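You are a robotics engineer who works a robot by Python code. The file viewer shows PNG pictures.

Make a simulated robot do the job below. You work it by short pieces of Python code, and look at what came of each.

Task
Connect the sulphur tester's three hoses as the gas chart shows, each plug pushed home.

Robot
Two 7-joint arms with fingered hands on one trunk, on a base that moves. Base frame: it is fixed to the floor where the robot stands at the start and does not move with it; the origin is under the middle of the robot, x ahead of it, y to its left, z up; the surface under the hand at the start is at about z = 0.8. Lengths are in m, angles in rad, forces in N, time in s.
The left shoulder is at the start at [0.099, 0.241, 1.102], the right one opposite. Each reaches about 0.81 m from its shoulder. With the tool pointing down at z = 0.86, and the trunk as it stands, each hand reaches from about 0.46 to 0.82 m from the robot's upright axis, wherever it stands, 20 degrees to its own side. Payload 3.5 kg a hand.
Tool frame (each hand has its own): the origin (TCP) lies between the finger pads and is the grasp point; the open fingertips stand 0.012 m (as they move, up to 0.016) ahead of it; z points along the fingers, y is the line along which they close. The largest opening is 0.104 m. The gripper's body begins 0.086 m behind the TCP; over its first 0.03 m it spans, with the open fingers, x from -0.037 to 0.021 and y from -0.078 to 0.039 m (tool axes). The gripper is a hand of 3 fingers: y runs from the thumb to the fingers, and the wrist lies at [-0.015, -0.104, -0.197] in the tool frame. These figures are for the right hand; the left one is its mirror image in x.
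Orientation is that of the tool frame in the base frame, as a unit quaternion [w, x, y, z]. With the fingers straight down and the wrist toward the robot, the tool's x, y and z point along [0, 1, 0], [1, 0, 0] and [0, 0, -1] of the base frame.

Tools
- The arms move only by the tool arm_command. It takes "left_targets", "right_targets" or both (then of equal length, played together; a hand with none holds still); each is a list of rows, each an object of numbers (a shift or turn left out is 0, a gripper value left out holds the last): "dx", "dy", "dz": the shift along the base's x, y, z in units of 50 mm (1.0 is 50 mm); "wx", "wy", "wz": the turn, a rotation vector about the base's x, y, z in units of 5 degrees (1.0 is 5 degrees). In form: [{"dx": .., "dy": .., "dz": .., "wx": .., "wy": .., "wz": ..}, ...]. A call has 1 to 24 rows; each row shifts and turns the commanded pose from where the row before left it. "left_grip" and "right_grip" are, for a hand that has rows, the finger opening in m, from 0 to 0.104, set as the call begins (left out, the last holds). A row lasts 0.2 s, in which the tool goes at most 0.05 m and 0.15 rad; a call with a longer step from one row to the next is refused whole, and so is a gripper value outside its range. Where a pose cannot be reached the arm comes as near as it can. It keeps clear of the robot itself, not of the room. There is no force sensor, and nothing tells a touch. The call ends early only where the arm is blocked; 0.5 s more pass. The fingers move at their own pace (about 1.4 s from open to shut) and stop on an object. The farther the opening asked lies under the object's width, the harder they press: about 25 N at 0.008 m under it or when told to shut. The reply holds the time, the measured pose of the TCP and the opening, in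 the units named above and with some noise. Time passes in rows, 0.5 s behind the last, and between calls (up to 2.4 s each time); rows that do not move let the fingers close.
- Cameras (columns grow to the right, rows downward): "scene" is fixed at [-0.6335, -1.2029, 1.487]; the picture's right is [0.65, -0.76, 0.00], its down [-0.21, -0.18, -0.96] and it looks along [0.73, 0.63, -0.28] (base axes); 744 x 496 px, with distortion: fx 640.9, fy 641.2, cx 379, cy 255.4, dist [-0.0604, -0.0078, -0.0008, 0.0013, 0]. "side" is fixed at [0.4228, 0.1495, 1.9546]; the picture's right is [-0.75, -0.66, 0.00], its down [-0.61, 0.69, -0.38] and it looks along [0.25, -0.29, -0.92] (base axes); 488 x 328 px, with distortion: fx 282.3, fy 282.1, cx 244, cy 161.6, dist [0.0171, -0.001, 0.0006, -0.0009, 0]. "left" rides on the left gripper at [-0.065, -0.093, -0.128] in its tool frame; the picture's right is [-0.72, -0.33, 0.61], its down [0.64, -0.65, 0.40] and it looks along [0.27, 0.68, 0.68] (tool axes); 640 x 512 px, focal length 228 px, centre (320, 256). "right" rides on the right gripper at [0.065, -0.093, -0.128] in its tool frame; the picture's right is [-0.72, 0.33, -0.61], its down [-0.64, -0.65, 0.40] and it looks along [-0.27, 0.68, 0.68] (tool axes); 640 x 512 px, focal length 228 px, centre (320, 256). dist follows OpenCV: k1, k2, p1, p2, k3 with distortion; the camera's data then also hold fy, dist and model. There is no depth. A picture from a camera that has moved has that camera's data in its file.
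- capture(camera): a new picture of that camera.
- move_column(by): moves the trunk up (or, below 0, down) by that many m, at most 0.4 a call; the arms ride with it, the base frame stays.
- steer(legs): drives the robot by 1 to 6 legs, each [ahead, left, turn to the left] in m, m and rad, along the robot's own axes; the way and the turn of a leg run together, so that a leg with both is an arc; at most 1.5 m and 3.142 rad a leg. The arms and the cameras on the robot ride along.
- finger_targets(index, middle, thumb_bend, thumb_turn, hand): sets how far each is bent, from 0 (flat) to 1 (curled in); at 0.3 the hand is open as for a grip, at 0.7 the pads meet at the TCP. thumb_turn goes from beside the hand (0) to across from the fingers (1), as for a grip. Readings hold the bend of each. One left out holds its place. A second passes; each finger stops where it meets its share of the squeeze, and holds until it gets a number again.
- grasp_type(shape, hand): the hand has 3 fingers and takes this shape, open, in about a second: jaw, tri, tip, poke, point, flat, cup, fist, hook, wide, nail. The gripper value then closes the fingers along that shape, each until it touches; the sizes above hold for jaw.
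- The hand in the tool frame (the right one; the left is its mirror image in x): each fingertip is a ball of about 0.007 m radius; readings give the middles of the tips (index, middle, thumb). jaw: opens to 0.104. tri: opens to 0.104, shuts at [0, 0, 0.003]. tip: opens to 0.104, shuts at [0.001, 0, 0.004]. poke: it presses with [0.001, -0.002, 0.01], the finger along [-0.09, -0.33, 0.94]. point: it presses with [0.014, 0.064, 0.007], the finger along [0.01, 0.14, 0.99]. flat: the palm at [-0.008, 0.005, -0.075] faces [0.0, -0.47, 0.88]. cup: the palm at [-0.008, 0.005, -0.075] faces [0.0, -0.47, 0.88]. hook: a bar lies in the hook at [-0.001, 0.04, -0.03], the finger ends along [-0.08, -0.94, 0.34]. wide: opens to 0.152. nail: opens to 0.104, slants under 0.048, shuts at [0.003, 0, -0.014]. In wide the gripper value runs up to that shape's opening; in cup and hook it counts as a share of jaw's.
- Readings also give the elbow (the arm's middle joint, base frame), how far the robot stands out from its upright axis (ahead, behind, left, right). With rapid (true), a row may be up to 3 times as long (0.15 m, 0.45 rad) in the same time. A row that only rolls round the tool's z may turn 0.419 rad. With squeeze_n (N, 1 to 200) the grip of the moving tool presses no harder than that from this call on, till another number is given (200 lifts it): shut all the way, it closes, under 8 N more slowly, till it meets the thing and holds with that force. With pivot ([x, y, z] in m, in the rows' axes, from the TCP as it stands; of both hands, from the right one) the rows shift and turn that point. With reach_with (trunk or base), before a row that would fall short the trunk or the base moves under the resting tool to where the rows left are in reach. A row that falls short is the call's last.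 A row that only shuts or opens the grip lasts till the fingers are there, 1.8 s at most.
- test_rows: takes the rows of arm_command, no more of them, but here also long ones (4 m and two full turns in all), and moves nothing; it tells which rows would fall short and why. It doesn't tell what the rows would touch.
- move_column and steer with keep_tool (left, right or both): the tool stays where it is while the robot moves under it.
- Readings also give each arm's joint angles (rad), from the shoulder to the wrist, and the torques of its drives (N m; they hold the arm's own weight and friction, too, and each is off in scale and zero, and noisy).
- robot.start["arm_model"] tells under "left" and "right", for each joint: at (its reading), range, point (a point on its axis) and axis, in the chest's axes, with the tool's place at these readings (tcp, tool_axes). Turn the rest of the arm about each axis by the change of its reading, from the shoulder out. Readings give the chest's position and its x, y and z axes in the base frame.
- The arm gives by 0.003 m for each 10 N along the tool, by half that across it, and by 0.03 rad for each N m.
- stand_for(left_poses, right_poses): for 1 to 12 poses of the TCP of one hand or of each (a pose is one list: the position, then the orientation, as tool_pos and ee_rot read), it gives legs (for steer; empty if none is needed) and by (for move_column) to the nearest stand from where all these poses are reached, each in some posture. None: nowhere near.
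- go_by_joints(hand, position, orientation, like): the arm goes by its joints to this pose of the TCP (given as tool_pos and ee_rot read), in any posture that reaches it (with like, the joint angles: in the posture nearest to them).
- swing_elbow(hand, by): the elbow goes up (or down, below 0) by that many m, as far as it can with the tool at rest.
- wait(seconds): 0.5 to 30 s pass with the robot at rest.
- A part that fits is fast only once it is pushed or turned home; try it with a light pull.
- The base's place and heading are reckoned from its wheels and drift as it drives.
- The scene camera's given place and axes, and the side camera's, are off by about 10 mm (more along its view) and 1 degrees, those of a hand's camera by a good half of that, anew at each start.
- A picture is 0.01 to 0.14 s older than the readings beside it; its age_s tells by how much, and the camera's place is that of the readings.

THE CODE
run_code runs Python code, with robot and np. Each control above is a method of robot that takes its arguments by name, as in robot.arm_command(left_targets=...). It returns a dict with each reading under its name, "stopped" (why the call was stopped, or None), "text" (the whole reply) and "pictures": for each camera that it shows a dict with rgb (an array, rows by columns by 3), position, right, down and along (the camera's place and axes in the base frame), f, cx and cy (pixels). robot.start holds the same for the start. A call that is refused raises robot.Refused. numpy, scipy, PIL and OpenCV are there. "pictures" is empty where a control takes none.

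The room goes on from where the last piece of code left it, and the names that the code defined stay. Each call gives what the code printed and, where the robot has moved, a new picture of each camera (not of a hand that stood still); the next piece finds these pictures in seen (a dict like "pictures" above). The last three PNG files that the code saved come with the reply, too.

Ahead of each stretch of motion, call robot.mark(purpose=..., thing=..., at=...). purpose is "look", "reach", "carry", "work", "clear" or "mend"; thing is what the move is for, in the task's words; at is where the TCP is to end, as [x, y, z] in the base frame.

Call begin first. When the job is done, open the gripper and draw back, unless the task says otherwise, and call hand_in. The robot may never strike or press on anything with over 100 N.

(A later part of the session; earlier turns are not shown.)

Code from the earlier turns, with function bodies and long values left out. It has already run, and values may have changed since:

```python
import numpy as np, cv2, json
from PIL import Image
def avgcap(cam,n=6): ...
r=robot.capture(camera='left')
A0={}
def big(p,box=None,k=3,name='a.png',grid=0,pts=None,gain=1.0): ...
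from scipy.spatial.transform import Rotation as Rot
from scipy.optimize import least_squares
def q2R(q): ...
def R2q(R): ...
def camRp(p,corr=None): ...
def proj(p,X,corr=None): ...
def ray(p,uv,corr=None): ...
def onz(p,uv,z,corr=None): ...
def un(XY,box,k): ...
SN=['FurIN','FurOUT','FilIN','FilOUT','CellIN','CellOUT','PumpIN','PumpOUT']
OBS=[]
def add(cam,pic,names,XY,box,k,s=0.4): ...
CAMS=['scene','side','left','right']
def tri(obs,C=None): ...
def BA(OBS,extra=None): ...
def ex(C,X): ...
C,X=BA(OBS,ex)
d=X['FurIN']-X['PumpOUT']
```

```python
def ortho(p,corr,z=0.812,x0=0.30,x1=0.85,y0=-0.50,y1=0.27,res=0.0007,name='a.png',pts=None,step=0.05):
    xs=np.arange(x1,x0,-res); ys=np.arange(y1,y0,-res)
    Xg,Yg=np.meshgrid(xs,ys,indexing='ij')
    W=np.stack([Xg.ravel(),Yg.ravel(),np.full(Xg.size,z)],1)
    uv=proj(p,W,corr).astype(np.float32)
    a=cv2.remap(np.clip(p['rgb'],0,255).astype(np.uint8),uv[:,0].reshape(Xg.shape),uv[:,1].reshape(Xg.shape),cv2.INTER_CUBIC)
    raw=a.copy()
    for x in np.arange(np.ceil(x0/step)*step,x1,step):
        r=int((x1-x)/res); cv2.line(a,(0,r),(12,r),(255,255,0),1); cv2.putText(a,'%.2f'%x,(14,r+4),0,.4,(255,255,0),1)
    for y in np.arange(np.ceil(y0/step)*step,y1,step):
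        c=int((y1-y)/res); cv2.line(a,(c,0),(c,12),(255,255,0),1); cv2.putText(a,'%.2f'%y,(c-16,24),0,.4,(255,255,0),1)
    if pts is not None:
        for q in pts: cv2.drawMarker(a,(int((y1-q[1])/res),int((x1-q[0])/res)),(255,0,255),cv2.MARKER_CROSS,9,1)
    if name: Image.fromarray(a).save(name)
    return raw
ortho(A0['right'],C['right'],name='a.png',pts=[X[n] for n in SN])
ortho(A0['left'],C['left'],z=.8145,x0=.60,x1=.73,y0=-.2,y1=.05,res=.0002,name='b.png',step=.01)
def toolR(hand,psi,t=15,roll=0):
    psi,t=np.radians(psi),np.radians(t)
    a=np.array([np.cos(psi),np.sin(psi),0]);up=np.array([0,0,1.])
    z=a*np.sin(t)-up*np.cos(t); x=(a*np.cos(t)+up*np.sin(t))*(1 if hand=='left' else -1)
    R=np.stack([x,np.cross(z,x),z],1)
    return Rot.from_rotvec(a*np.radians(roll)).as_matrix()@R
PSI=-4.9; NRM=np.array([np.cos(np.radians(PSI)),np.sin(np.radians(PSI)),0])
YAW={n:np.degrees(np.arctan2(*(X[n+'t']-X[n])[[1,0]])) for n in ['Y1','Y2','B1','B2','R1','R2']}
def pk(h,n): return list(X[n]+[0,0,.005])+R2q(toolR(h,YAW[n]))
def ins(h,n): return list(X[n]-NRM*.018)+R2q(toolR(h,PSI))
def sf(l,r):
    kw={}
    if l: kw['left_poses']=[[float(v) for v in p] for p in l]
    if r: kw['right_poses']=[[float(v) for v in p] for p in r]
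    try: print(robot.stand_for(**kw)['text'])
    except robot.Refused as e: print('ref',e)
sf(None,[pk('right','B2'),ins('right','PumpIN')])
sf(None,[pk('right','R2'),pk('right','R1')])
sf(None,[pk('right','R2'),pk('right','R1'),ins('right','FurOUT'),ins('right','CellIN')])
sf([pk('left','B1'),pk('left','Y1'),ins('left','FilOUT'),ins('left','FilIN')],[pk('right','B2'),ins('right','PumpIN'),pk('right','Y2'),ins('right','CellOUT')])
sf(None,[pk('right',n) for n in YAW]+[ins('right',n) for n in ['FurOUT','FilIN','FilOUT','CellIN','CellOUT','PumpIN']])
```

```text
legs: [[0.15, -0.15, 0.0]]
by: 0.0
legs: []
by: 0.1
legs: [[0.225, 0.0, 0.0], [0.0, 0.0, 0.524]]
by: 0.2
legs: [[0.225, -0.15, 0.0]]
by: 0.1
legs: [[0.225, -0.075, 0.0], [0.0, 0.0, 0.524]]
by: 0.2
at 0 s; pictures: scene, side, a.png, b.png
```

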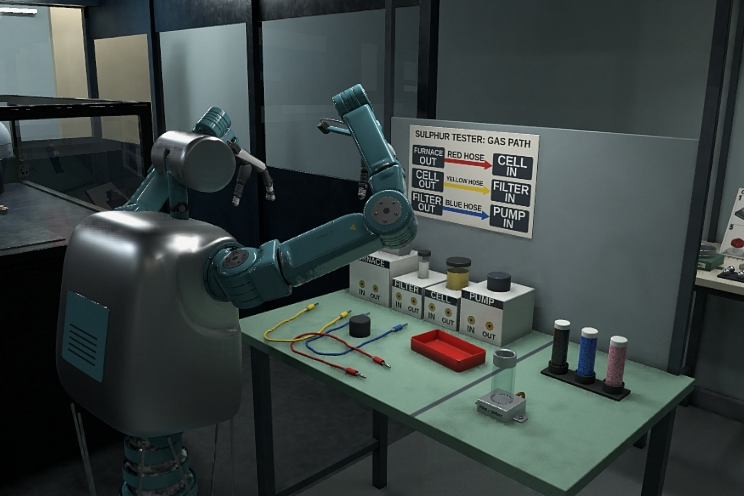

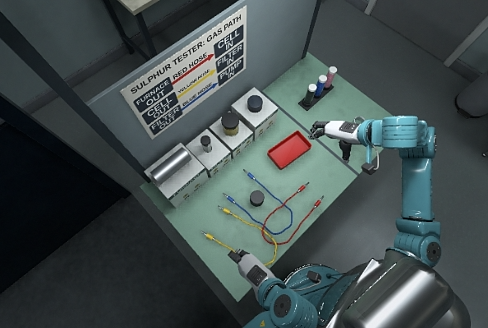

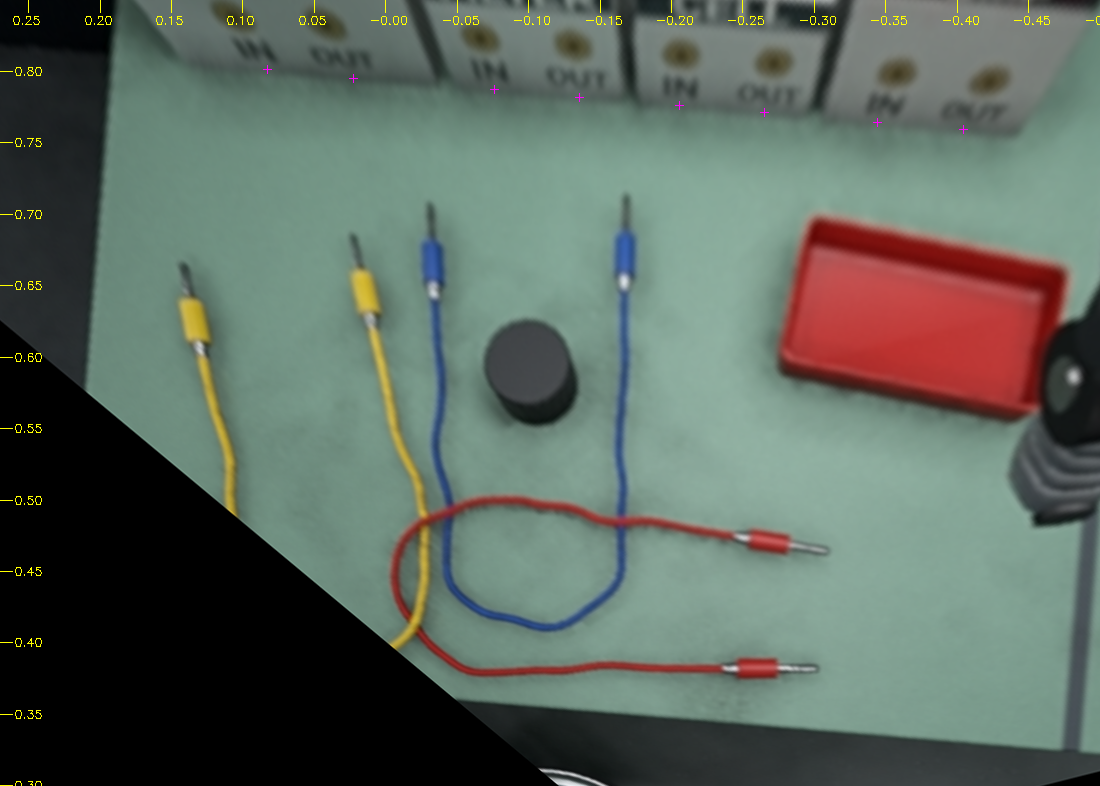

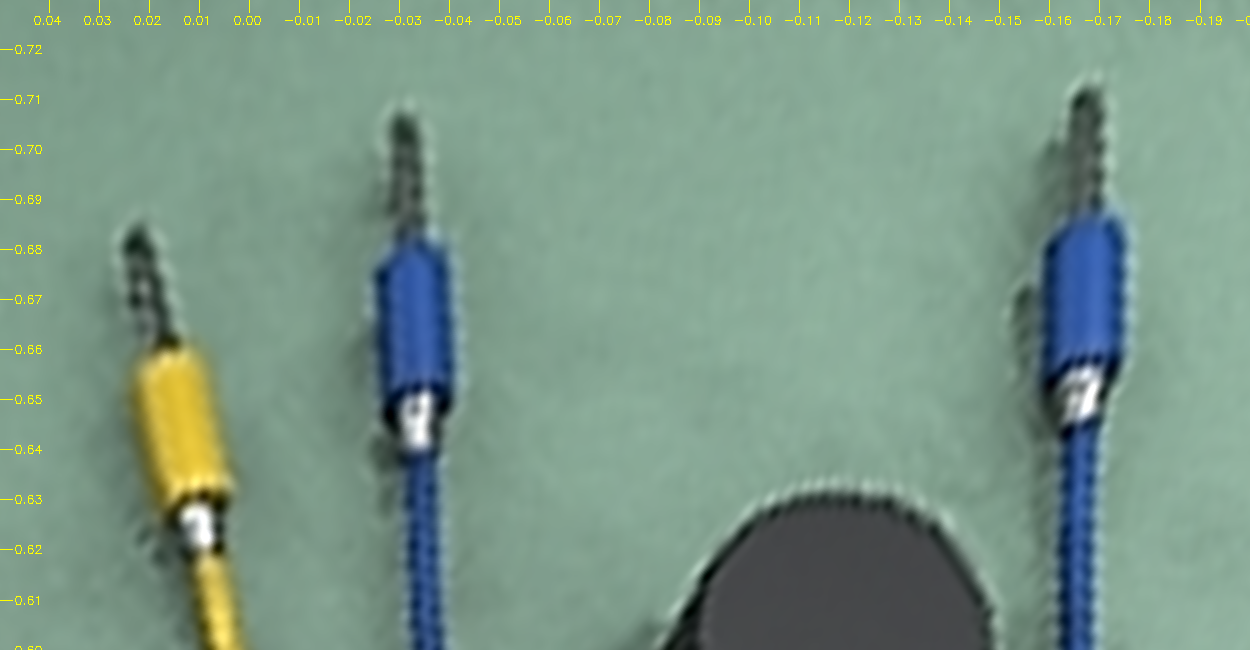

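```python
AM=robot.start['arm_model']
def fk(h,q,full=False):
    m=AM[h]; R=np.eye(3); t=np.zeros(3); P=[];Ax=[]
    for i in range(7):
        a=np.array(m['axis'][i]);a=a/np.linalg.norm(a); p=np.array(m['point'][i])
        P.append(R@p+t); Ax.append(R@a)
        Ri=Rot.from_rotvec(a*(q[i]-m['at'][i])).as_matrix()
        t=t+R@(p-Ri@p); R=R@Ri
    pos=R@np.array(m['tcp'])+t; Rt=R@np.array(m['tool_axes']).T
    return (pos,Rt,np.array(P),np.array(Ax)) if full else (pos,Rt)
def chest(bx,by,bh,pitch=0.2232,z=1.1059):
    Rz=Rot.from_euler('z',bh).as_matrix()
    return np.array([bx,by,0])+Rz@np.array([0.359*np.sin(pitch),0,z]), Rz@Rot.from_euler('y',pitch).as_matrix()
def ik(h,pos,R,ch,q0=None,mar=0.08,it=60):
    cp,cR=ch; p=cR.T@(pos-cp); Rt=cR.T@R
    rg=np.array(AM[h]['range']); lo,hi=rg[:,0]+mar,rg[:,1]-mar; lo=lo.copy(); lo[3]=0.3
    q=np.clip(np.array(AM[h]['at'] if q0 is None else q0),lo,hi)
    for i in range(it):
        x,Rc,P,A=fk(h,q,True)
        e=np.r_[p-x,0.2*Rot.from_matrix(Rt@Rc.T).as_rotvec()]
        if np.linalg.norm(e)<2e-4: break
        J=np.vstack([np.cross(A,x-P).T,0.2*A.T])
        for k in range(3):
            dq=J.T@np.linalg.solve(J@J.T+1e-4*np.eye(6),e)
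            bad=((q<=lo+1e-6)&(dq<0))|((q>=hi-1e-6)&(dq>0))
            if not bad.any(): break
            J[:,bad]=0
        dq*=min(1,0.3/np.abs(dq).max()); q=np.clip(q+dq,lo,hi)
    return q,np.linalg.norm(e),cp+cR@P[3]
T={}
for h in ['left','right']:
    for n in YAW: T[h,n]=(X[n]+[0,0,.005],toolR(h,YAW[n]))
    for n in SN: T[h,n]=(X[n]-NRM*.018,toolR(h,PSI))
for st in [(0.15,-0.15,0),(0.18,-0.15,-0.085),(0.15,-0.1,0.3),(0.15,-0.15,0.5),(0.15,0,0.0),(0.15,0.0,0.3)]:
    print(st)
    for h,ns in [('left',['Y1','Y2','B1','FurOUT','FilIN','FilOUT','CellOUT']),('right',['Y1','Y2','B1','B2','R1','R2','FurOUT','FilIN','FilOUT','CellIN','CellOUT','PumpIN'])]:
        o=[]
        for n in ns:
            q,e,el=ik(h,*T[h,n],chest(*st)); o.append('%s:%d(%.1f,%.1f)'%(n,e*1000,q[3],q[5]))
        print('  ',h,' '.join(o))
big(A0['scene'],(30,100,330,496),3,'a.png',20,gain=1.8,pts=[proj(A0['scene'],np.array(v),C['scene']) for v in [(0,0,.756),(0.0795,0,1.106),(0.099,-.2405,1.102),(0.1,-.15,.78),(0.15,-.15,.78),(0.2,-.15,.78),(0,-.15,.78),(-.1,.15,.78),(-.1,-.15,.78)]])
```

```text
(0.15, -0.15, 0)
   left Y1:0(2.0,-0.8) Y2:0(2.1,-0.8) B1:0(1.9,-0.9) FurOUT:0(1.2,-1.2) FilIN:0(1.3,-1.1) FilOUT:0(1.3,-1.0) CellOUT:0(1.0,-1.0)
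   right Y1:40(1.0,-0.9) Y2:0(1.3,-0.9) B1:0(1.5,-0.9) B2:0(1.8,-0.9) R1:17(2.4,-1.9) R2:44(2.4,-1.9) FurOUT:2(0.5,-0.8) FilIN:0(1.1,-0.9) FilOUT:0(1.3,-1.0) CellIN:0(1.4,-1.0) CellOUT:0(1.5,-1.0) PumpIN:0(1.5,-1.1)
(0.18, -0.15, -0.085)
   left Y1:0(2.2,-0.7) Y2:0(2.3,-0.8) B1:0(2.1,-0.9) FurOUT:0(1.5,-1.1) FilIN:0(1.6,-1.0) FilOUT:0(1.6,-1.0) CellOUT:0(1.3,-0.9)
   right Y1:84(1.1,-1.0) Y2:0(1.4,-0.9) B1:0(1.5,-0.9) B2:0(1.8,-0.9) R1:16(2.4,-1.9) R2:46(2.4,-1.9) FurOUT:9(0.7,-0.8) FilIN:0(1.1,-0.9) FilOUT:0(1.3,-1.0) CellIN:0(1.5,-1.0) CellOUT:0(1.6,-1.0) PumpIN:0(1.6,-1.1)
(0.15, -0.1, 0.3)
   left Y1:0(1.8,-0.9) Y2:0(1.7,-0.9) B1:0(1.5,-0.9) FurOUT:0(0.4,-1.3) FilIN:3(0.4,-1.1) FilOUT:17(0.6,-0.9) CellOUT:111(0.8,-0.6)
   right Y1:0(1.6,-0.9) Y2:0(1.9,-0.9) B1:0(2.0,-0.9) B2:0(2.1,-0.8) R1:85(2.4,-1.9) R2:102(2.4,-1.7) FurOUT:0(1.4,-1.0) FilIN:0(1.7,-1.0) FilOUT:0(1.8,-0.9) CellIN:0(1.8,-0.9) CellOUT:0(1.8,-0.9) PumpIN:0(1.8,-0.9)
(0.15, -0.15, 0.5)
   left Y1:0(1.5,-1.0) Y2:0(1.5,-0.9) B1:0(1.2,-1.0) FurOUT:33(0.3,-1.2) FilIN:42(0.6,-0.9) FilOUT:65(0.7,-0.8) CellOUT:158(0.9,-0.6)
   right Y1:0(1.7,-0.9) Y2:0(2.0,-0.9) B1:0(2.1,-0.9) B2:0(2.3,-0.7) R1:84(2.4,-1.9) R2:98(2.4,-1.5) FurOUT:0(1.6,-1.0) FilIN:0(1.8,-0.9) FilOUT:0(1.9,-0.9) CellIN:0(2.0,-0.8) CellOUT:0(2.0,-0.7) PumpIN:0(1.9,-0.8)
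(0.15, 0, 0.0)
   left Y1:0(2.1,-0.9) Y2:0(2.0,-0.9) B1:0(1.7,-0.9) FurOUT:0(1.2,-1.1) FilIN:0(1.0,-1.0) FilOUT:0(0.8,-1.0) CellOUT:57(0.7,-0.7)
   right Y1:0(1.6,-0.9) Y2:0(1.7,-1.0) B1:0(1.8,-0.9) B2:0(1.9,-0.9) R1:78(2.4,-1.9) R2:124(2.4,-1.9) FurOUT:0(1.2,-1.0) FilIN:0(1.4,-1.0) FilOUT:0(1.5,-1.0) CellIN:0(1.5,-1.1) CellOUT:0(1.4,-1.1) PumpIN:0(1.3,-1.2)
(0.15, 0.0, 0.3)
   left Y1:0(1.8,-0.9) Y2:0(1.6,-0.8) B1:0(1.3,-0.8) FurOUT:8(0.4,-1.1) FilIN:44(0.7,-0.8) FilOUT:83(0.8,-0.8) CellOUT:226(0.8,-0.6)
   right Y1:0(1.9,-0.9) Y2:0(2.1,-0.9) B1:0(2.1,-0.8) B2:0(2.1,-0.7) R1:125(2.4,-1.9) R2:129(2.4,0.5) FurOUT:0(1.6,-1.0) FilIN:0(1.8,-0.9) FilOUT:0(1.8,-0.9) CellIN:0(1.8,-0.9) CellOUT:0(1.7,-0.9) PumpIN:0(1.5,-1.0)
at 0 s; pictures: a.png
```

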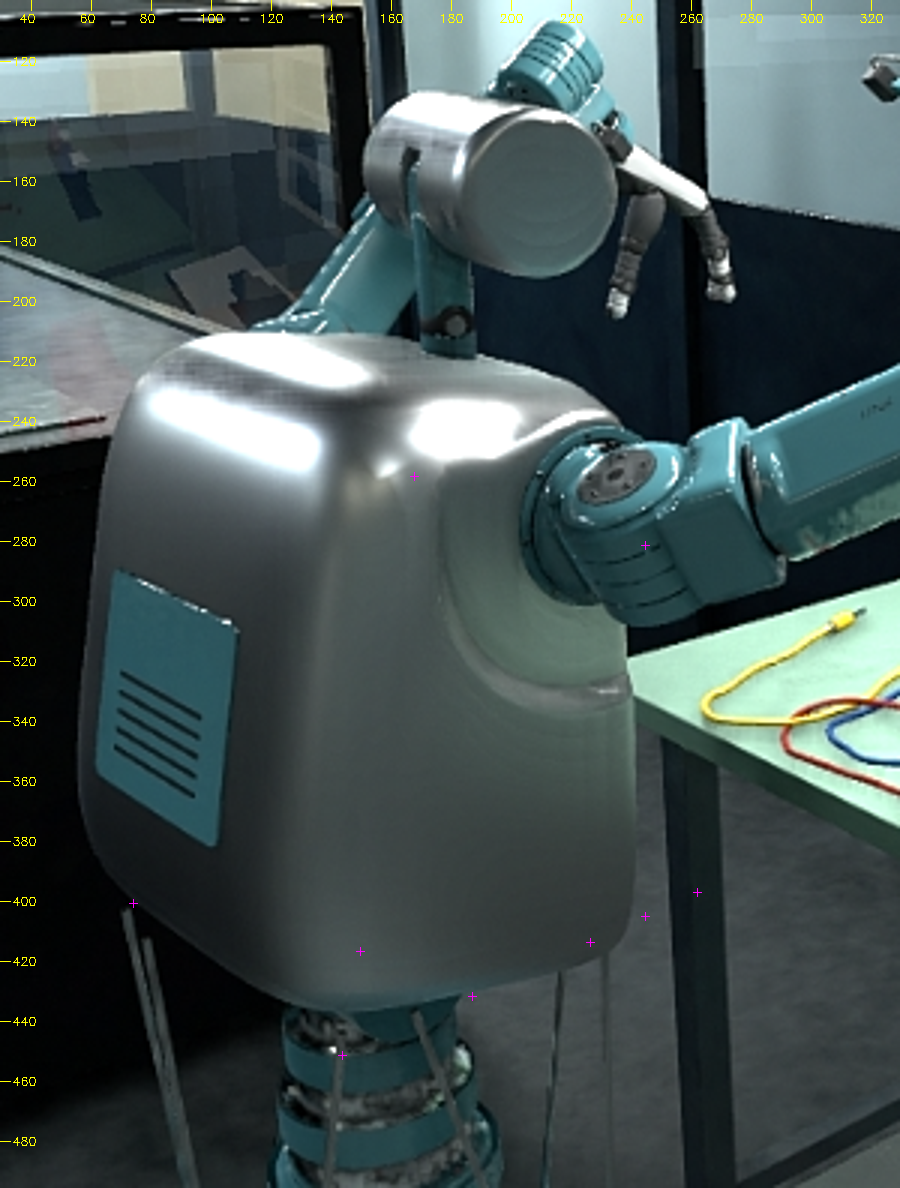

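```python
for st in [(0.15,-0.15,0),(0.14,-0.15,-0.085),(0.14,-0.10,-0.085),(0.15,-0.2,-0.085)]:
    print(st); ch=chest(*st)
    for h,ns in [('left',['Y1','Y2','B1','FurOUT','FilIN','FilOUT','CellIN','CellOUT','R1','R2']),('right',['B2','CellIN','CellOUT','PumpIN'])]:
        q=None
        for n in ns:
            q,e,el=ik(h,*T[h,n],ch,q); print('   ',h,n,int(e*1000),q.round(2),el.round(2))
sf([pk('left','R2'),pk('left','R1'),ins('left','FurOUT'),ins('left','CellIN')],None)
```

```text
(0.15, -0.15, 0)
    left Y1 0 [ 1.25  1.34 -1.25  2.01  1.7  -0.8  -0.95] [0.34 0.38 1.06]
    left Y2 0 [ 1.32  1.01 -1.31  2.06  1.29 -0.87 -0.42] [0.42 0.33 1.02]
    left B1 0 [ 1.37  0.83 -1.33  1.89  1.43 -0.92 -0.65] [0.46 0.29 1.02]
    left FurOUT 0 [ 1.51  0.65 -1.24  1.24  1.82 -1.16 -1.29] [0.5  0.25 1.04]
    left FilIN 0 [ 1.54  0.48 -1.31  1.29  1.71 -1.06 -1.07] [0.52 0.21 1.04]
    left FilOUT 0 [ 1.56  0.35 -1.35  1.25  1.65 -1.02 -0.96] [0.54 0.17 1.04]
    left CellIN 0 [ 1.58  0.17 -1.38  1.14  1.6  -0.99 -0.88] [0.55 0.11 1.04]
    left CellOUT 0 [ 1.6  -0.01 -1.4   0.98  1.58 -0.96 -0.86] [0.55 0.06 1.05]
    left R1 0 [ 1.45 -0.1  -1.48  1.42  1.9  -1.55 -1.86] [0.53 0.03 1.  ]
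    left R2 0 [ 1.4  -0.02 -1.54  1.82  1.78 -1.32 -1.44] [0.53 0.05 0.99]
    right B2 0 [ 1.44  0.54 -1.41  1.78  1.28 -0.92 -0.43] [ 0.51 -0.52  1.01]
    right CellIN 0 [ 1.54  0.49 -1.35  1.44  1.52 -0.97 -0.71] [ 0.52 -0.51  1.04]
    right CellOUT 0 [ 1.52  0.65 -1.32  1.51  1.59 -0.99 -0.81] [ 0.5  -0.55  1.04]
    right PumpIN 0 [ 1.48  0.83 -1.27  1.53  1.71 -1.03 -1.  ] [ 0.46 -0.59  1.04]
(0.14, -0.15, -0.085)
    left Y1 0 [ 1.23  1.47 -1.27  2.04  1.76 -0.74 -1.  ] [0.34 0.37 1.08]
    left Y2 0 [ 1.3   1.14 -1.3   2.1   1.3  -0.83 -0.41] [0.42 0.33 1.04]
    left B1 0 [ 1.35  0.96 -1.31  1.94  1.44 -0.89 -0.64] [0.46 0.3  1.02]
    left FurOUT 0 [ 1.49  0.79 -1.23  1.3   1.84 -1.15 -1.28] [0.5  0.26 1.04]
    left FilIN 0 [ 1.53  0.61 -1.3   1.36  1.72 -1.05 -1.05] [0.53 0.21 1.04]
    left FilOUT 0 [ 1.55  0.48 -1.34  1.33  1.65 -1.01 -0.93] [0.54 0.17 1.04]
    left CellIN 0 [ 1.58  0.3  -1.37  1.23  1.59 -0.98 -0.83] [0.55 0.12 1.04]
    left CellOUT 0 [ 1.59  0.13 -1.39  1.09  1.56 -0.96 -0.79] [0.56 0.07 1.05]
    left R1 0 [ 1.45  0.01 -1.46  1.49  1.9  -1.53 -1.82] [0.54 0.03 1.  ]
    left R2 0 [ 1.41  0.08 -1.52  1.88  1.77 -1.29 -1.41] [0.54 0.05 0.99]
    right B2 0 [ 1.47  0.39 -1.43  1.62  1.35 -0.92 -0.54] [ 0.49 -0.51  1.01]
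    right CellIN 0 [ 1.56  0.31 -1.36  1.24  1.58 -0.99 -0.83] [ 0.5  -0.49  1.04]
    right CellOUT 0 [ 1.54  0.46 -1.32  1.32  1.63 -1.02 -0.91] [ 0.48 -0.53  1.04]
    right PumpIN 0 [ 1.51  0.64 -1.28  1.36  1.72 -1.07 -1.07] [ 0.45 -0.58  1.04]
(0.14, -0.1, -0.085)
    left Y1 0 [ 1.25  1.36 -1.28  2.11  1.55 -0.75 -0.73] [0.36 0.41 1.06]
    left Y2 0 [ 1.31  0.99 -1.31  2.1   1.16 -0.9  -0.24] [0.45 0.35 1.02]
    left B1 0 [ 1.37  0.82 -1.33  1.92  1.32 -0.91 -0.49] [0.49 0.31 1.02]
    left FurOUT 0 [ 1.5   0.69 -1.25  1.32  1.77 -1.1  -1.17] [0.51 0.28 1.04]
    left FilIN 0 [ 1.54  0.49 -1.32  1.31  1.66 -1.03 -0.97] [0.54 0.23 1.04]
    left FilOUT 0 [ 1.57  0.35 -1.36  1.24  1.61 -0.99 -0.87] [0.55 0.18 1.04]
    left CellIN 0 [ 1.59  0.15 -1.38  1.09  1.57 -0.97 -0.82] [0.56 0.12 1.05]
    left CellOUT 0 [ 1.61 -0.06 -1.39  0.87  1.56 -0.95 -0.84] [0.55 0.06 1.05]
    left R1 0 [ 1.46 -0.16 -1.45  1.27  1.88 -1.55 -1.87] [0.53 0.03 1.01]
    left R2 0 [ 1.4  -0.08 -1.52  1.69  1.77 -1.31 -1.43] [0.53 0.05 0.99]
    right B2 0 [ 1.44  0.52 -1.38  1.68  1.41 -0.94 -0.64] [ 0.47 -0.5   1.01]
    right CellIN 0 [ 1.54  0.43 -1.31  1.28  1.61 -1.03 -0.92] [ 0.49 -0.47  1.04]
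    right CellOUT 0 [ 1.52  0.56 -1.27  1.33  1.68 -1.06 -1.02] [ 0.47 -0.51  1.04]
    right PumpIN 0 [ 1.49  0.71 -1.22  1.31  1.77 -1.13 -1.2 ] [ 0.44 -0.54  1.04]
(0.15, -0.2, -0.085)
    left Y1 0 [ 1.24  1.58 -1.32  1.97  1.97 -0.75 -1.26] [0.32 0.33 1.09]
    left Y2 0 [ 1.29  1.3  -1.31  2.11  1.46 -0.76 -0.6 ] [0.39 0.3  1.06]
    left B1 0 [ 1.33  1.11 -1.31  1.97  1.56 -0.85 -0.79] [0.44 0.28 1.04]
    left FurOUT 0 [ 1.48  0.9  -1.23  1.32  1.91 -1.18 -1.38] [0.49 0.23 1.05]
    left FilIN 0 [ 1.51  0.75 -1.29  1.43  1.78 -1.06 -1.12] [0.52 0.2  1.04]
    left FilOUT 0 [ 1.54  0.64 -1.34  1.44  1.7  -1.01 -0.97] [0.53 0.17 1.04]
    left CellIN 0 [ 1.57  0.47 -1.38  1.39  1.62 -0.97 -0.84] [0.55 0.12 1.04]
    left CellOUT 0 [ 1.59  0.31 -1.41  1.3   1.57 -0.95 -0.75] [0.56 0.07 1.05]
    left R1 0 [ 1.46  0.19 -1.48  1.71  1.92 -1.49 -1.78] [0.56 0.03 1.  ]
    left R2 0 [ 1.41  0.24 -1.55  2.08  1.76 -1.27 -1.37] [0.55 0.05 0.99]
    right B2 0 [ 1.5   0.26 -1.48  1.58  1.29 -0.9  -0.42] [ 0.51 -0.52  1.02]
    right CellIN 0 [ 1.59  0.21 -1.41  1.22  1.53 -0.95 -0.72] [ 0.52 -0.51  1.04]
    right CellOUT 0 [ 1.57  0.38 -1.38  1.35  1.57 -0.97 -0.78] [ 0.5  -0.56  1.04]
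    right PumpIN 0 [ 1.54  0.58 -1.34  1.43  1.66 -1.   -0.92] [ 0.48 -0.61  1.04]
legs: [[0.15, -0.15, 0.0], [0.0, 0.0, -0.262]]
by: 0.0
at 0 s; pictures: scene, side
```

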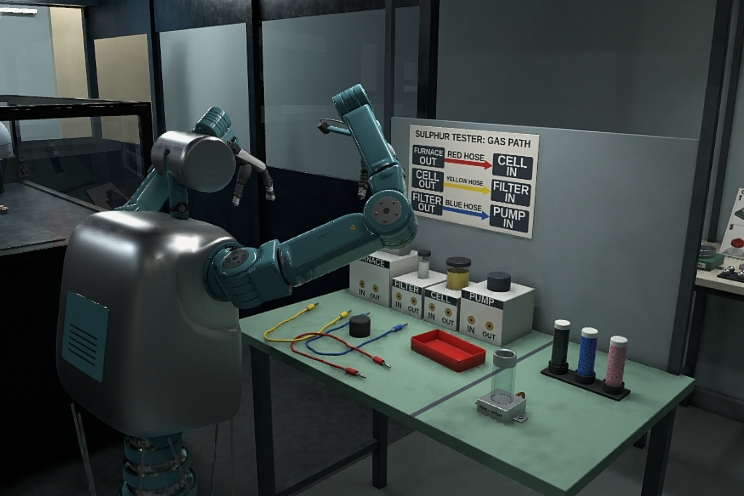

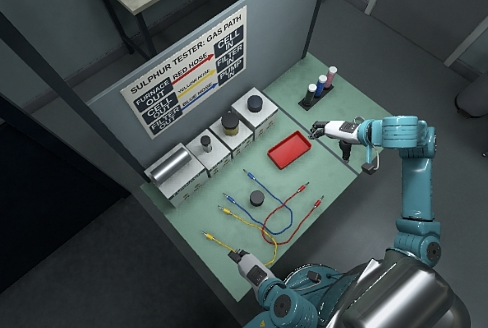

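```python
robot.mark(purpose='reach',thing='blue hose plug',at=[0.665,-0.167,0.82])
S=robot.steer(legs=[[0.15,-0.155,-0.085]])
print(S['text'])
```

```text
clock: 2.0
left_tool_pos: [0.5717, -0.0725, 1.1669]
left_ee_rot: [0.0, 0.738, 0.674, 0.0]
left_width: 0.1036
left_shape: jaw
left_bend: [0.3, 0.3, 0.3, 0.97]
left_fingertips: [[-0.0059, 0.0575, 0.0025], [0.0109, 0.0593, 0.0046], [-0.0001, -0.0585, 0.0017]]
left_joint angles: [2.244, 0.579, -1.052, 2.042, 1.607, -2.011, 1.428]
left_joint torques: [9.86, -0.09, 5.35, -3.23, -0.56, 0.04, -0.01]
left_elbow: [0.5095, 0.1909, 1.2298]
right_tool_pos: [0.5865, -0.4642, 1.2277]
right_ee_rot: [-0.001, 0.739, 0.674, 0.0]
right_width: 0.1034
right_shape: jaw
right_bend: [0.3, 0.3, 0.3, 0.97]
right_fingertips: [[0.0054, 0.0585, 0.0031], [-0.0115, 0.0597, 0.0042], [0.0, -0.0592, 0.002]]
right_joint angles: [2.285, 0.845, -1.025, 1.735, 1.534, -2.011, 0.853]
right_joint torques: [7.65, -2.43, 3.68, -1.31, -0.43, 0.45, -0.11]
right_elbow: [0.3869, -0.6327, 1.2193]
trunk travel left (down, up): [-0.2, 0.554]
robot x, y, heading: [0.1468, -0.1586, -0.089]
stands out: [0.545, 0.24, 0.456, 0.526]
chest position: [0.224, -0.166, 1.1046]
chest axes: [[0.9711, -0.0888, -0.2216], [0.0911, 0.9958, 0.0004], [0.2207, -0.0206, 0.9751]]
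at 2 s; pictures: scene, right, left, side
```

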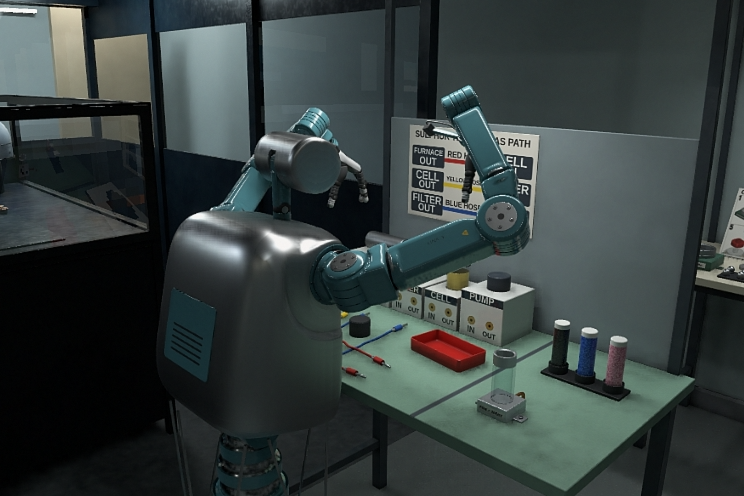

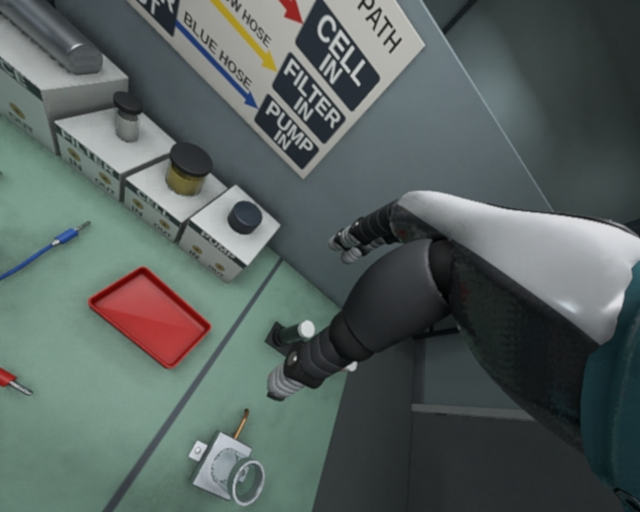

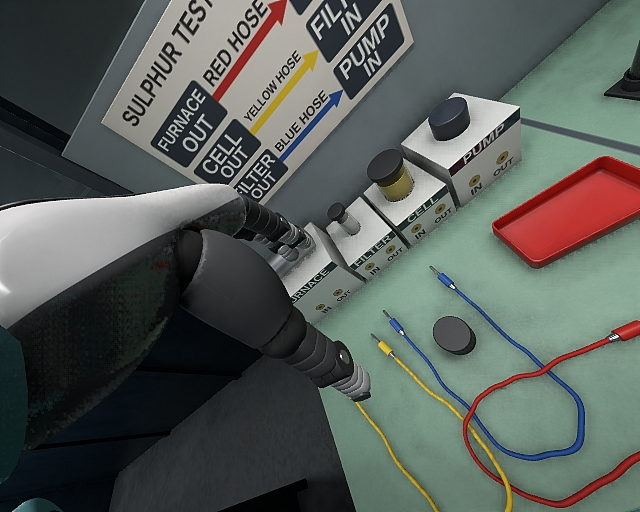

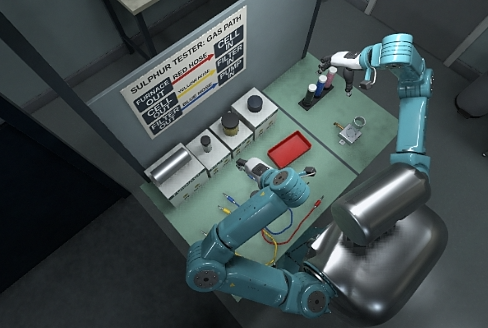

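```python
A1={c:avgcap(c,4)[0] for c in ['left','right']}; S1=S
def meas(S,h): return np.array(S[h+'_tool_pos'],float),q2R(S[h+'_ee_rot'])
CMD={h:meas(S,h) for h in ['left','right']}
def path(p0,R0,wps,n,ease=True):
    # smooth path through waypoints [(p,R)], n rows
    from scipy.interpolate import PchipInterpolator
    P=np.array([p0]+[w[0] for w in wps]); Rv=np.array([np.zeros(3)]+[Rot.from_matrix(w[1]@R0.T).as_rotvec() for w in wps])
    d=np.maximum(np.linalg.norm(np.diff(P,axis=0),axis=1)/.05,np.linalg.norm(np.diff(Rv,axis=0),axis=1)/.15)+1e-6
    s=np.r_[0,np.cumsum(d)]/d.sum()
    f=PchipInterpolator(s,np.c_[P,Rv])
    u=np.arange(1,n+1)/n
    if ease: u=0.45*u+0.55*(3*u**2-2*u**3)
    V=f(u)
    return [(v[:3],Rot.from_rotvec(v[3:]).as_matrix()@R0) for v in V]
def torows(p0,R0,poses):
    rows=[]
    for p,R in poses:
        d=(p-p0)/.05; w=np.degrees(Rot.from_matrix(R@R0.T).as_rotvec())/5
        rows.append(dict(zip(['dx','dy','dz','wx','wy','wz'],[float(v) for v in np.r_[d,w]]))); p0,R0=p,R
    return rows
def ok(rows,vmax=.048): return all(np.linalg.norm([r['dx'],r['dy'],r['dz']])*.05<vmax and np.radians(np.linalg.norm([r['wx'],r['wy'],r['wz']])*5)<.146 for r in rows)
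LOG=[]
def go(left=None,right=None,n=None,vmax=.048,lg=None,rg=None,test=False,ease=True,hold=0,quiet=False,**kw):
    global S
    W={h:w for h,w in [('left',left),('right',right)] if w is not None}
    for m in range(n or 1,25):
        PP={h:path(*CMD[h],w,m,ease) for h,w in W.items()}
        RR={h:torows(*CMD[h],PP[h]) for h in W}
        if all(ok(r,vmax) for r in RR.values()): break
    else: raise Exception('too long')
    a={h+'_targets':RR[h]+[{'dx':0.0}]*hold for h in W}
    if test:
        print(m,robot.test_rows(**a)['text']); return
    if lg is not None: a['left_grip']=lg
    if rg is not None: a['right_grip']=rg
    S=robot.arm_command(**a,**kw)
    for h in W: CMD[h]=PP[h][-1]
    LOG.append((dict(CMD),{k:v for k,v in S.items() if k!='pictures'}))
    if S['stopped']: print('STOPPED',S['stopped'],S['text'])
    if not quiet: rep(list(W))
    return S
def rep(hs):
    for h in hs:
        p,R=meas(S,h)
        print(h,'pos',p,'err mm',((p-CMD[h][0])*1000).round(1),'deg',np.degrees(Rot.from_matrix(R@CMD[h][1].T).as_rotvec()).round(2),'w',S[h+'_width'],'\n  tips',S[h+'_fingertips'],'\n  q',S[h+'_joint angles'],'tq',S[h+'_joint torques'])
    print('t',S['clock'],'chest',S['chest position'])
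wl=[(np.array([0.63,0.025,0.935]),toolR('left',YAW['B1']))]
wr=[(np.array([0.64,-0.215,0.97]),toolR('right',YAW['B2']-12)),(X['B2']+[-0.012,0,0.065],toolR('right',YAW['B2']))]
go(wl,wr,test=True)
```

```text
16 every row is in reach
left fingertips at the last pose, as now bent (base frame): [[0.626, -0.033, 0.93], [0.642, -0.033, 0.934], [0.627, 0.084, 0.933]]
right fingertips at the last pose, as now bent (base frame): [[0.655, -0.108, 0.875], [0.672, -0.108, 0.878], [0.658, -0.225, 0.877]]
at 2 s; pictures: scene, side
```

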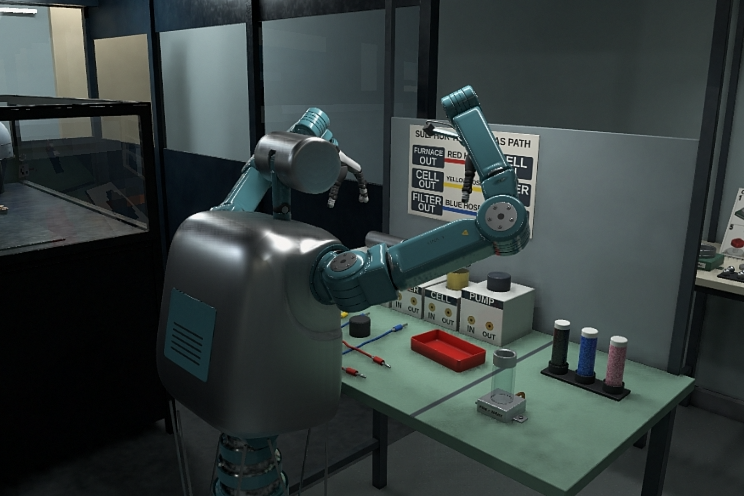

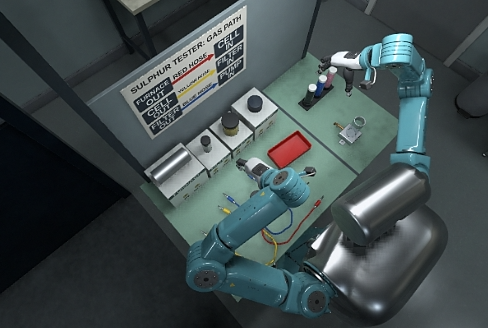

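```python
robot.mark(purpose='reach',thing='blue hose plug',at=[float(v) for v in wr[-1][0]])
go(wl,wr,lg=0.034,rg=0.034)
S2=S
A2={c:avgcap(c,4)[0] for c in CAMS}
def marks(p,c,names=None): return [proj(p,X[n],C[c]) for n in (names or X) if (X[n]-np.array(p['position']))@np.array(p['along'])>0.02]
big(A2['left'],None,2,'a.png',50,marks(A2['left'],'left'))
big(A2['right'],None,2,'b.png',50,marks(A2['right'],'right'))
```

```text
left pos [0.6295 0.0245 0.9354] err mm [-0.5 -0.5  0.4] deg [0.2  0.17 0.05] w 0.0337 
  tips [[-0.006, 0.0243, 0.0037], [0.0111, 0.024, 0.0039], [0.0002, -0.0245, 0.0037]] 
  q [1.513, 1.244, -1.147, 2.138, 1.749, -1.084, -0.686] tq [8.52, 2.87, 7.12, -0.19, 0.29, 0.42, -0.08]
right pos [ 0.6592 -0.1677  0.8789] err mm [ 0.5 -0.7 -0.6] deg [-0.16 -0.06 -0.08] w 0.0333 
  tips [[0.0058, 0.0247, 0.0044], [-0.0105, 0.0236, 0.0035], [0.0005, -0.0252, 0.0031]] 
  q [1.564, 0.382, -1.375, 1.719, 1.375, -1.018, -0.424] tq [10.93, 0.19, 6.33, 1.76, -0.1, 0.65, -0.11]
t 5.6 chest [0.2239, -0.1659, 1.1045]
at 6 s; pictures: scene, right, left, side, a.png, b.png
```

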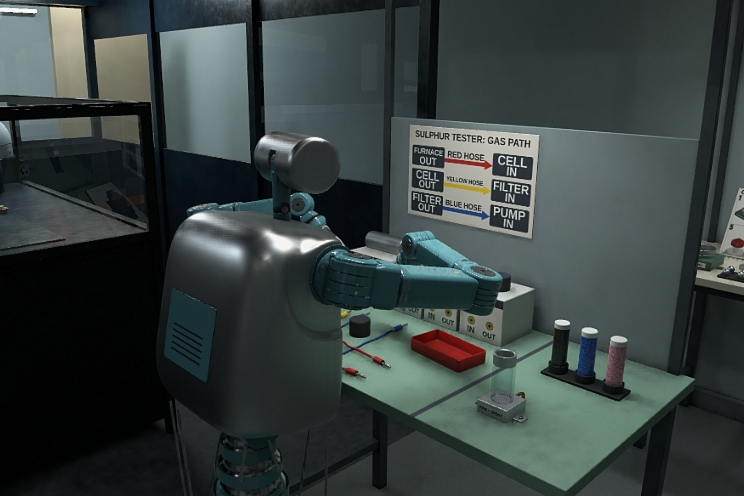

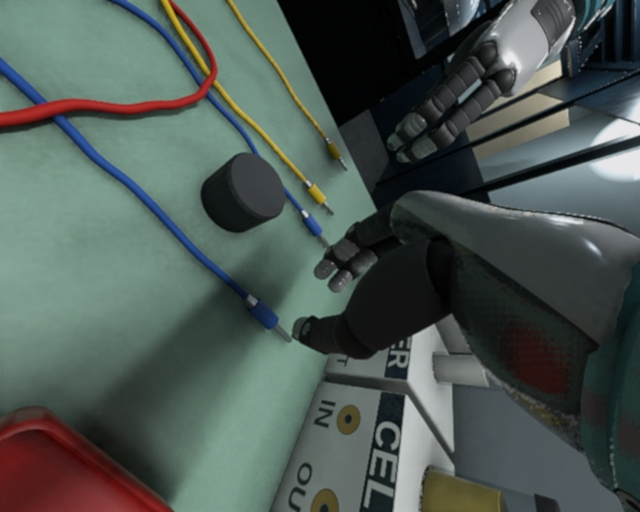

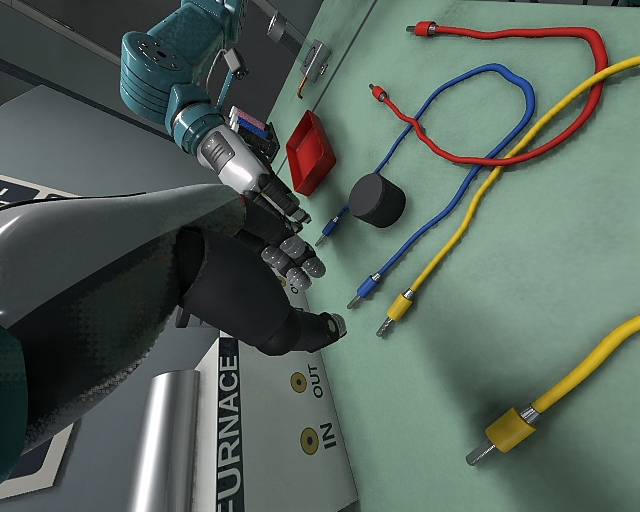

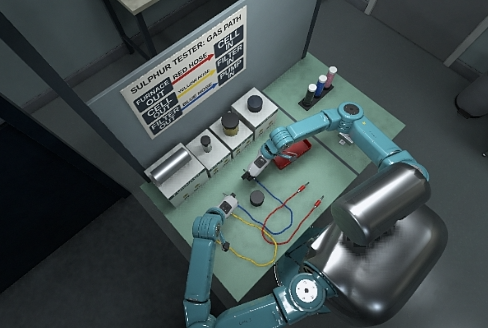

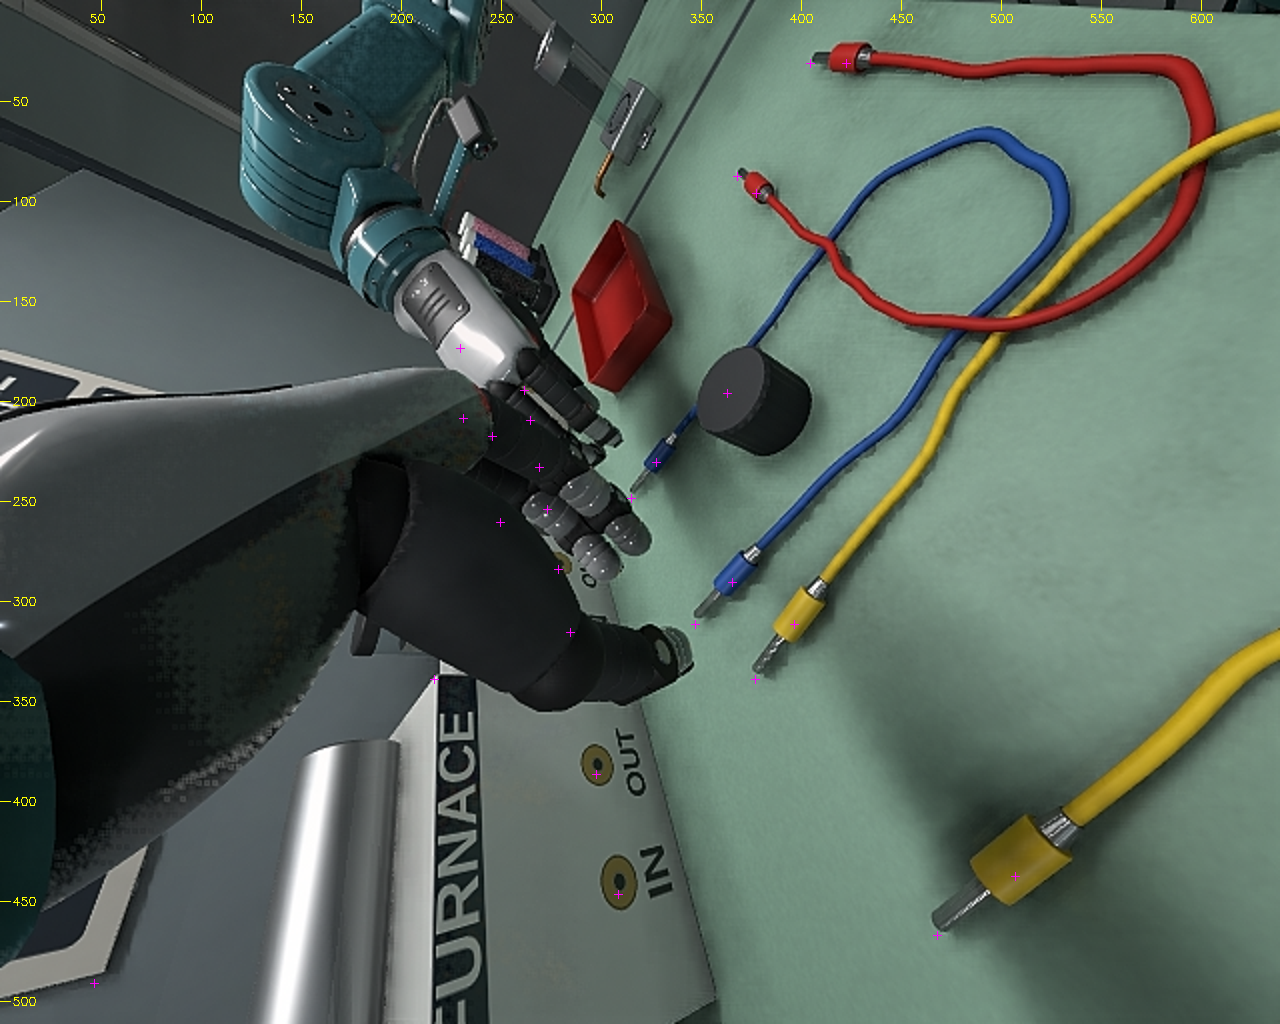

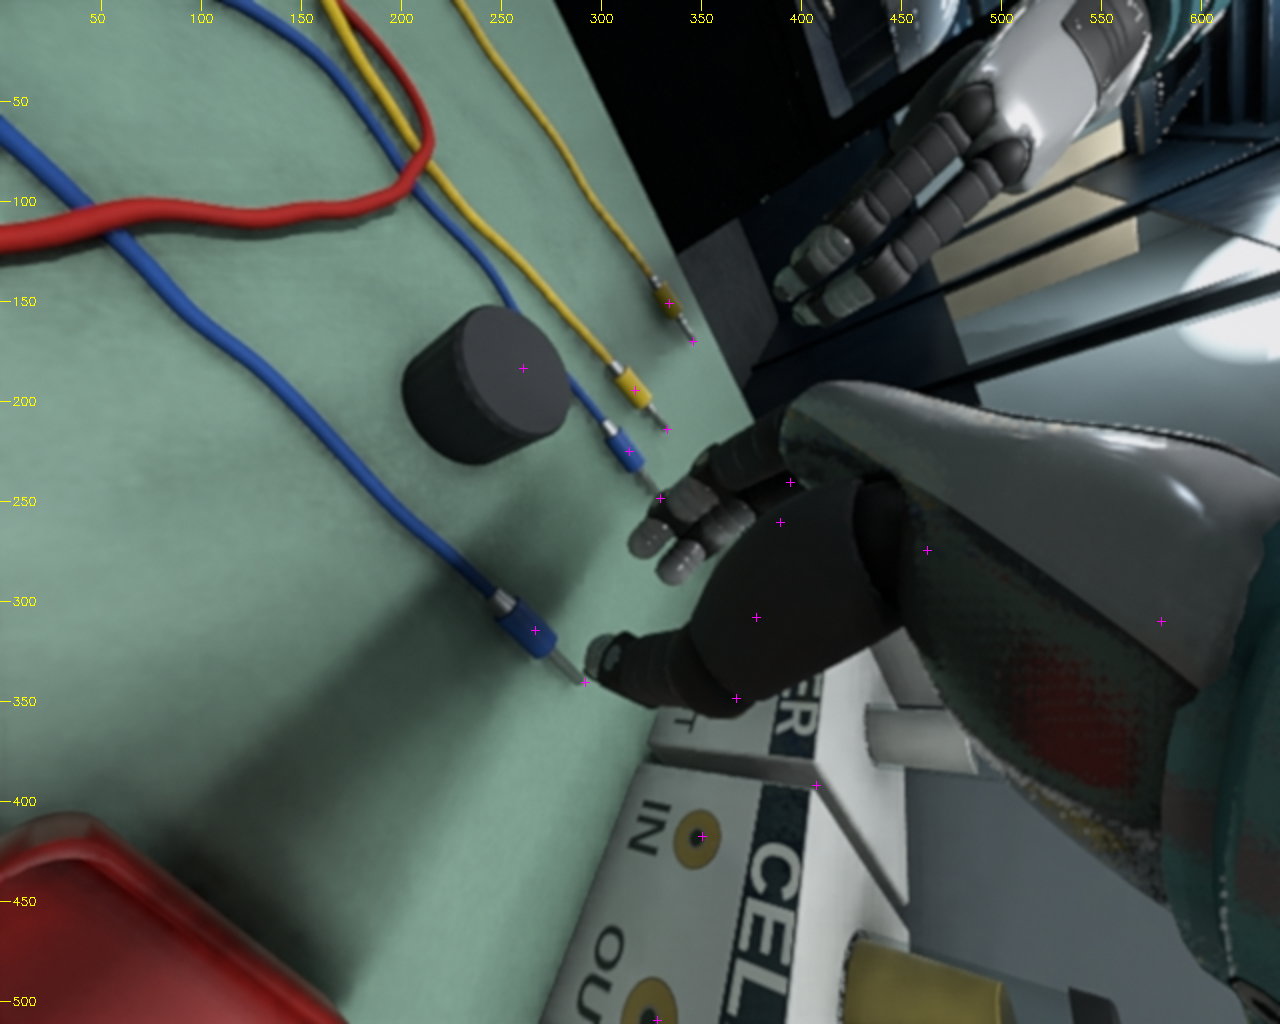

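```python
def tipsW(S,h):
    p,R=meas(S,h); return np.array(S[h+'_fingertips'])@R.T+p
big(A2['left'],(270,200,420,470),4,'a.png',10,list(proj(A2['left'],tipsW(S2,'left'),C['left']))+list(proj(A2['left'],tipsW(S2,'right'),C['left'])),gain=1.3)
big(A2['left'],(450,385,560,480),10,'b.png',10,gain=1.5)
big(A2['right'],(230,120,440,440),3.5,'c.png',10,list(proj(A2['right'],tipsW(S2,'right'),C['right']))+list(proj(A2['right'],tipsW(S2,'left'),C['right'])),gain=1.5)
for nm,A,SS in [('0',A0,robot.start),('1',A1,S1),('2',A2,S2)]:
    for h in ['left','right']:
        p,R=meas(SS,h); Rc,c=camRp(A[h]); print(nm,h,R.T@(c-p),Rot.from_matrix(R.T@Rc).as_rotvec())
```

```text
0 left [-0.0647 -0.0941 -0.129 ] [-0.6801 -0.836  -2.3447]
0 right [ 0.066  -0.0918 -0.1282] [-0.6784  0.837   2.3438]
1 left [-0.0656 -0.0947 -0.1298] [-0.6787 -0.8368 -2.3448]
1 right [ 0.0658 -0.0932 -0.1271] [-0.6794  0.8347  2.3444]
2 left [-0.0664 -0.0949 -0.1287] [-0.6837 -0.8358 -2.3418]
2 right [ 0.0658 -0.0911 -0.1273] [-0.6798  0.8382  2.3445]
at 6 s; pictures: a.png, b.png, c.png
```

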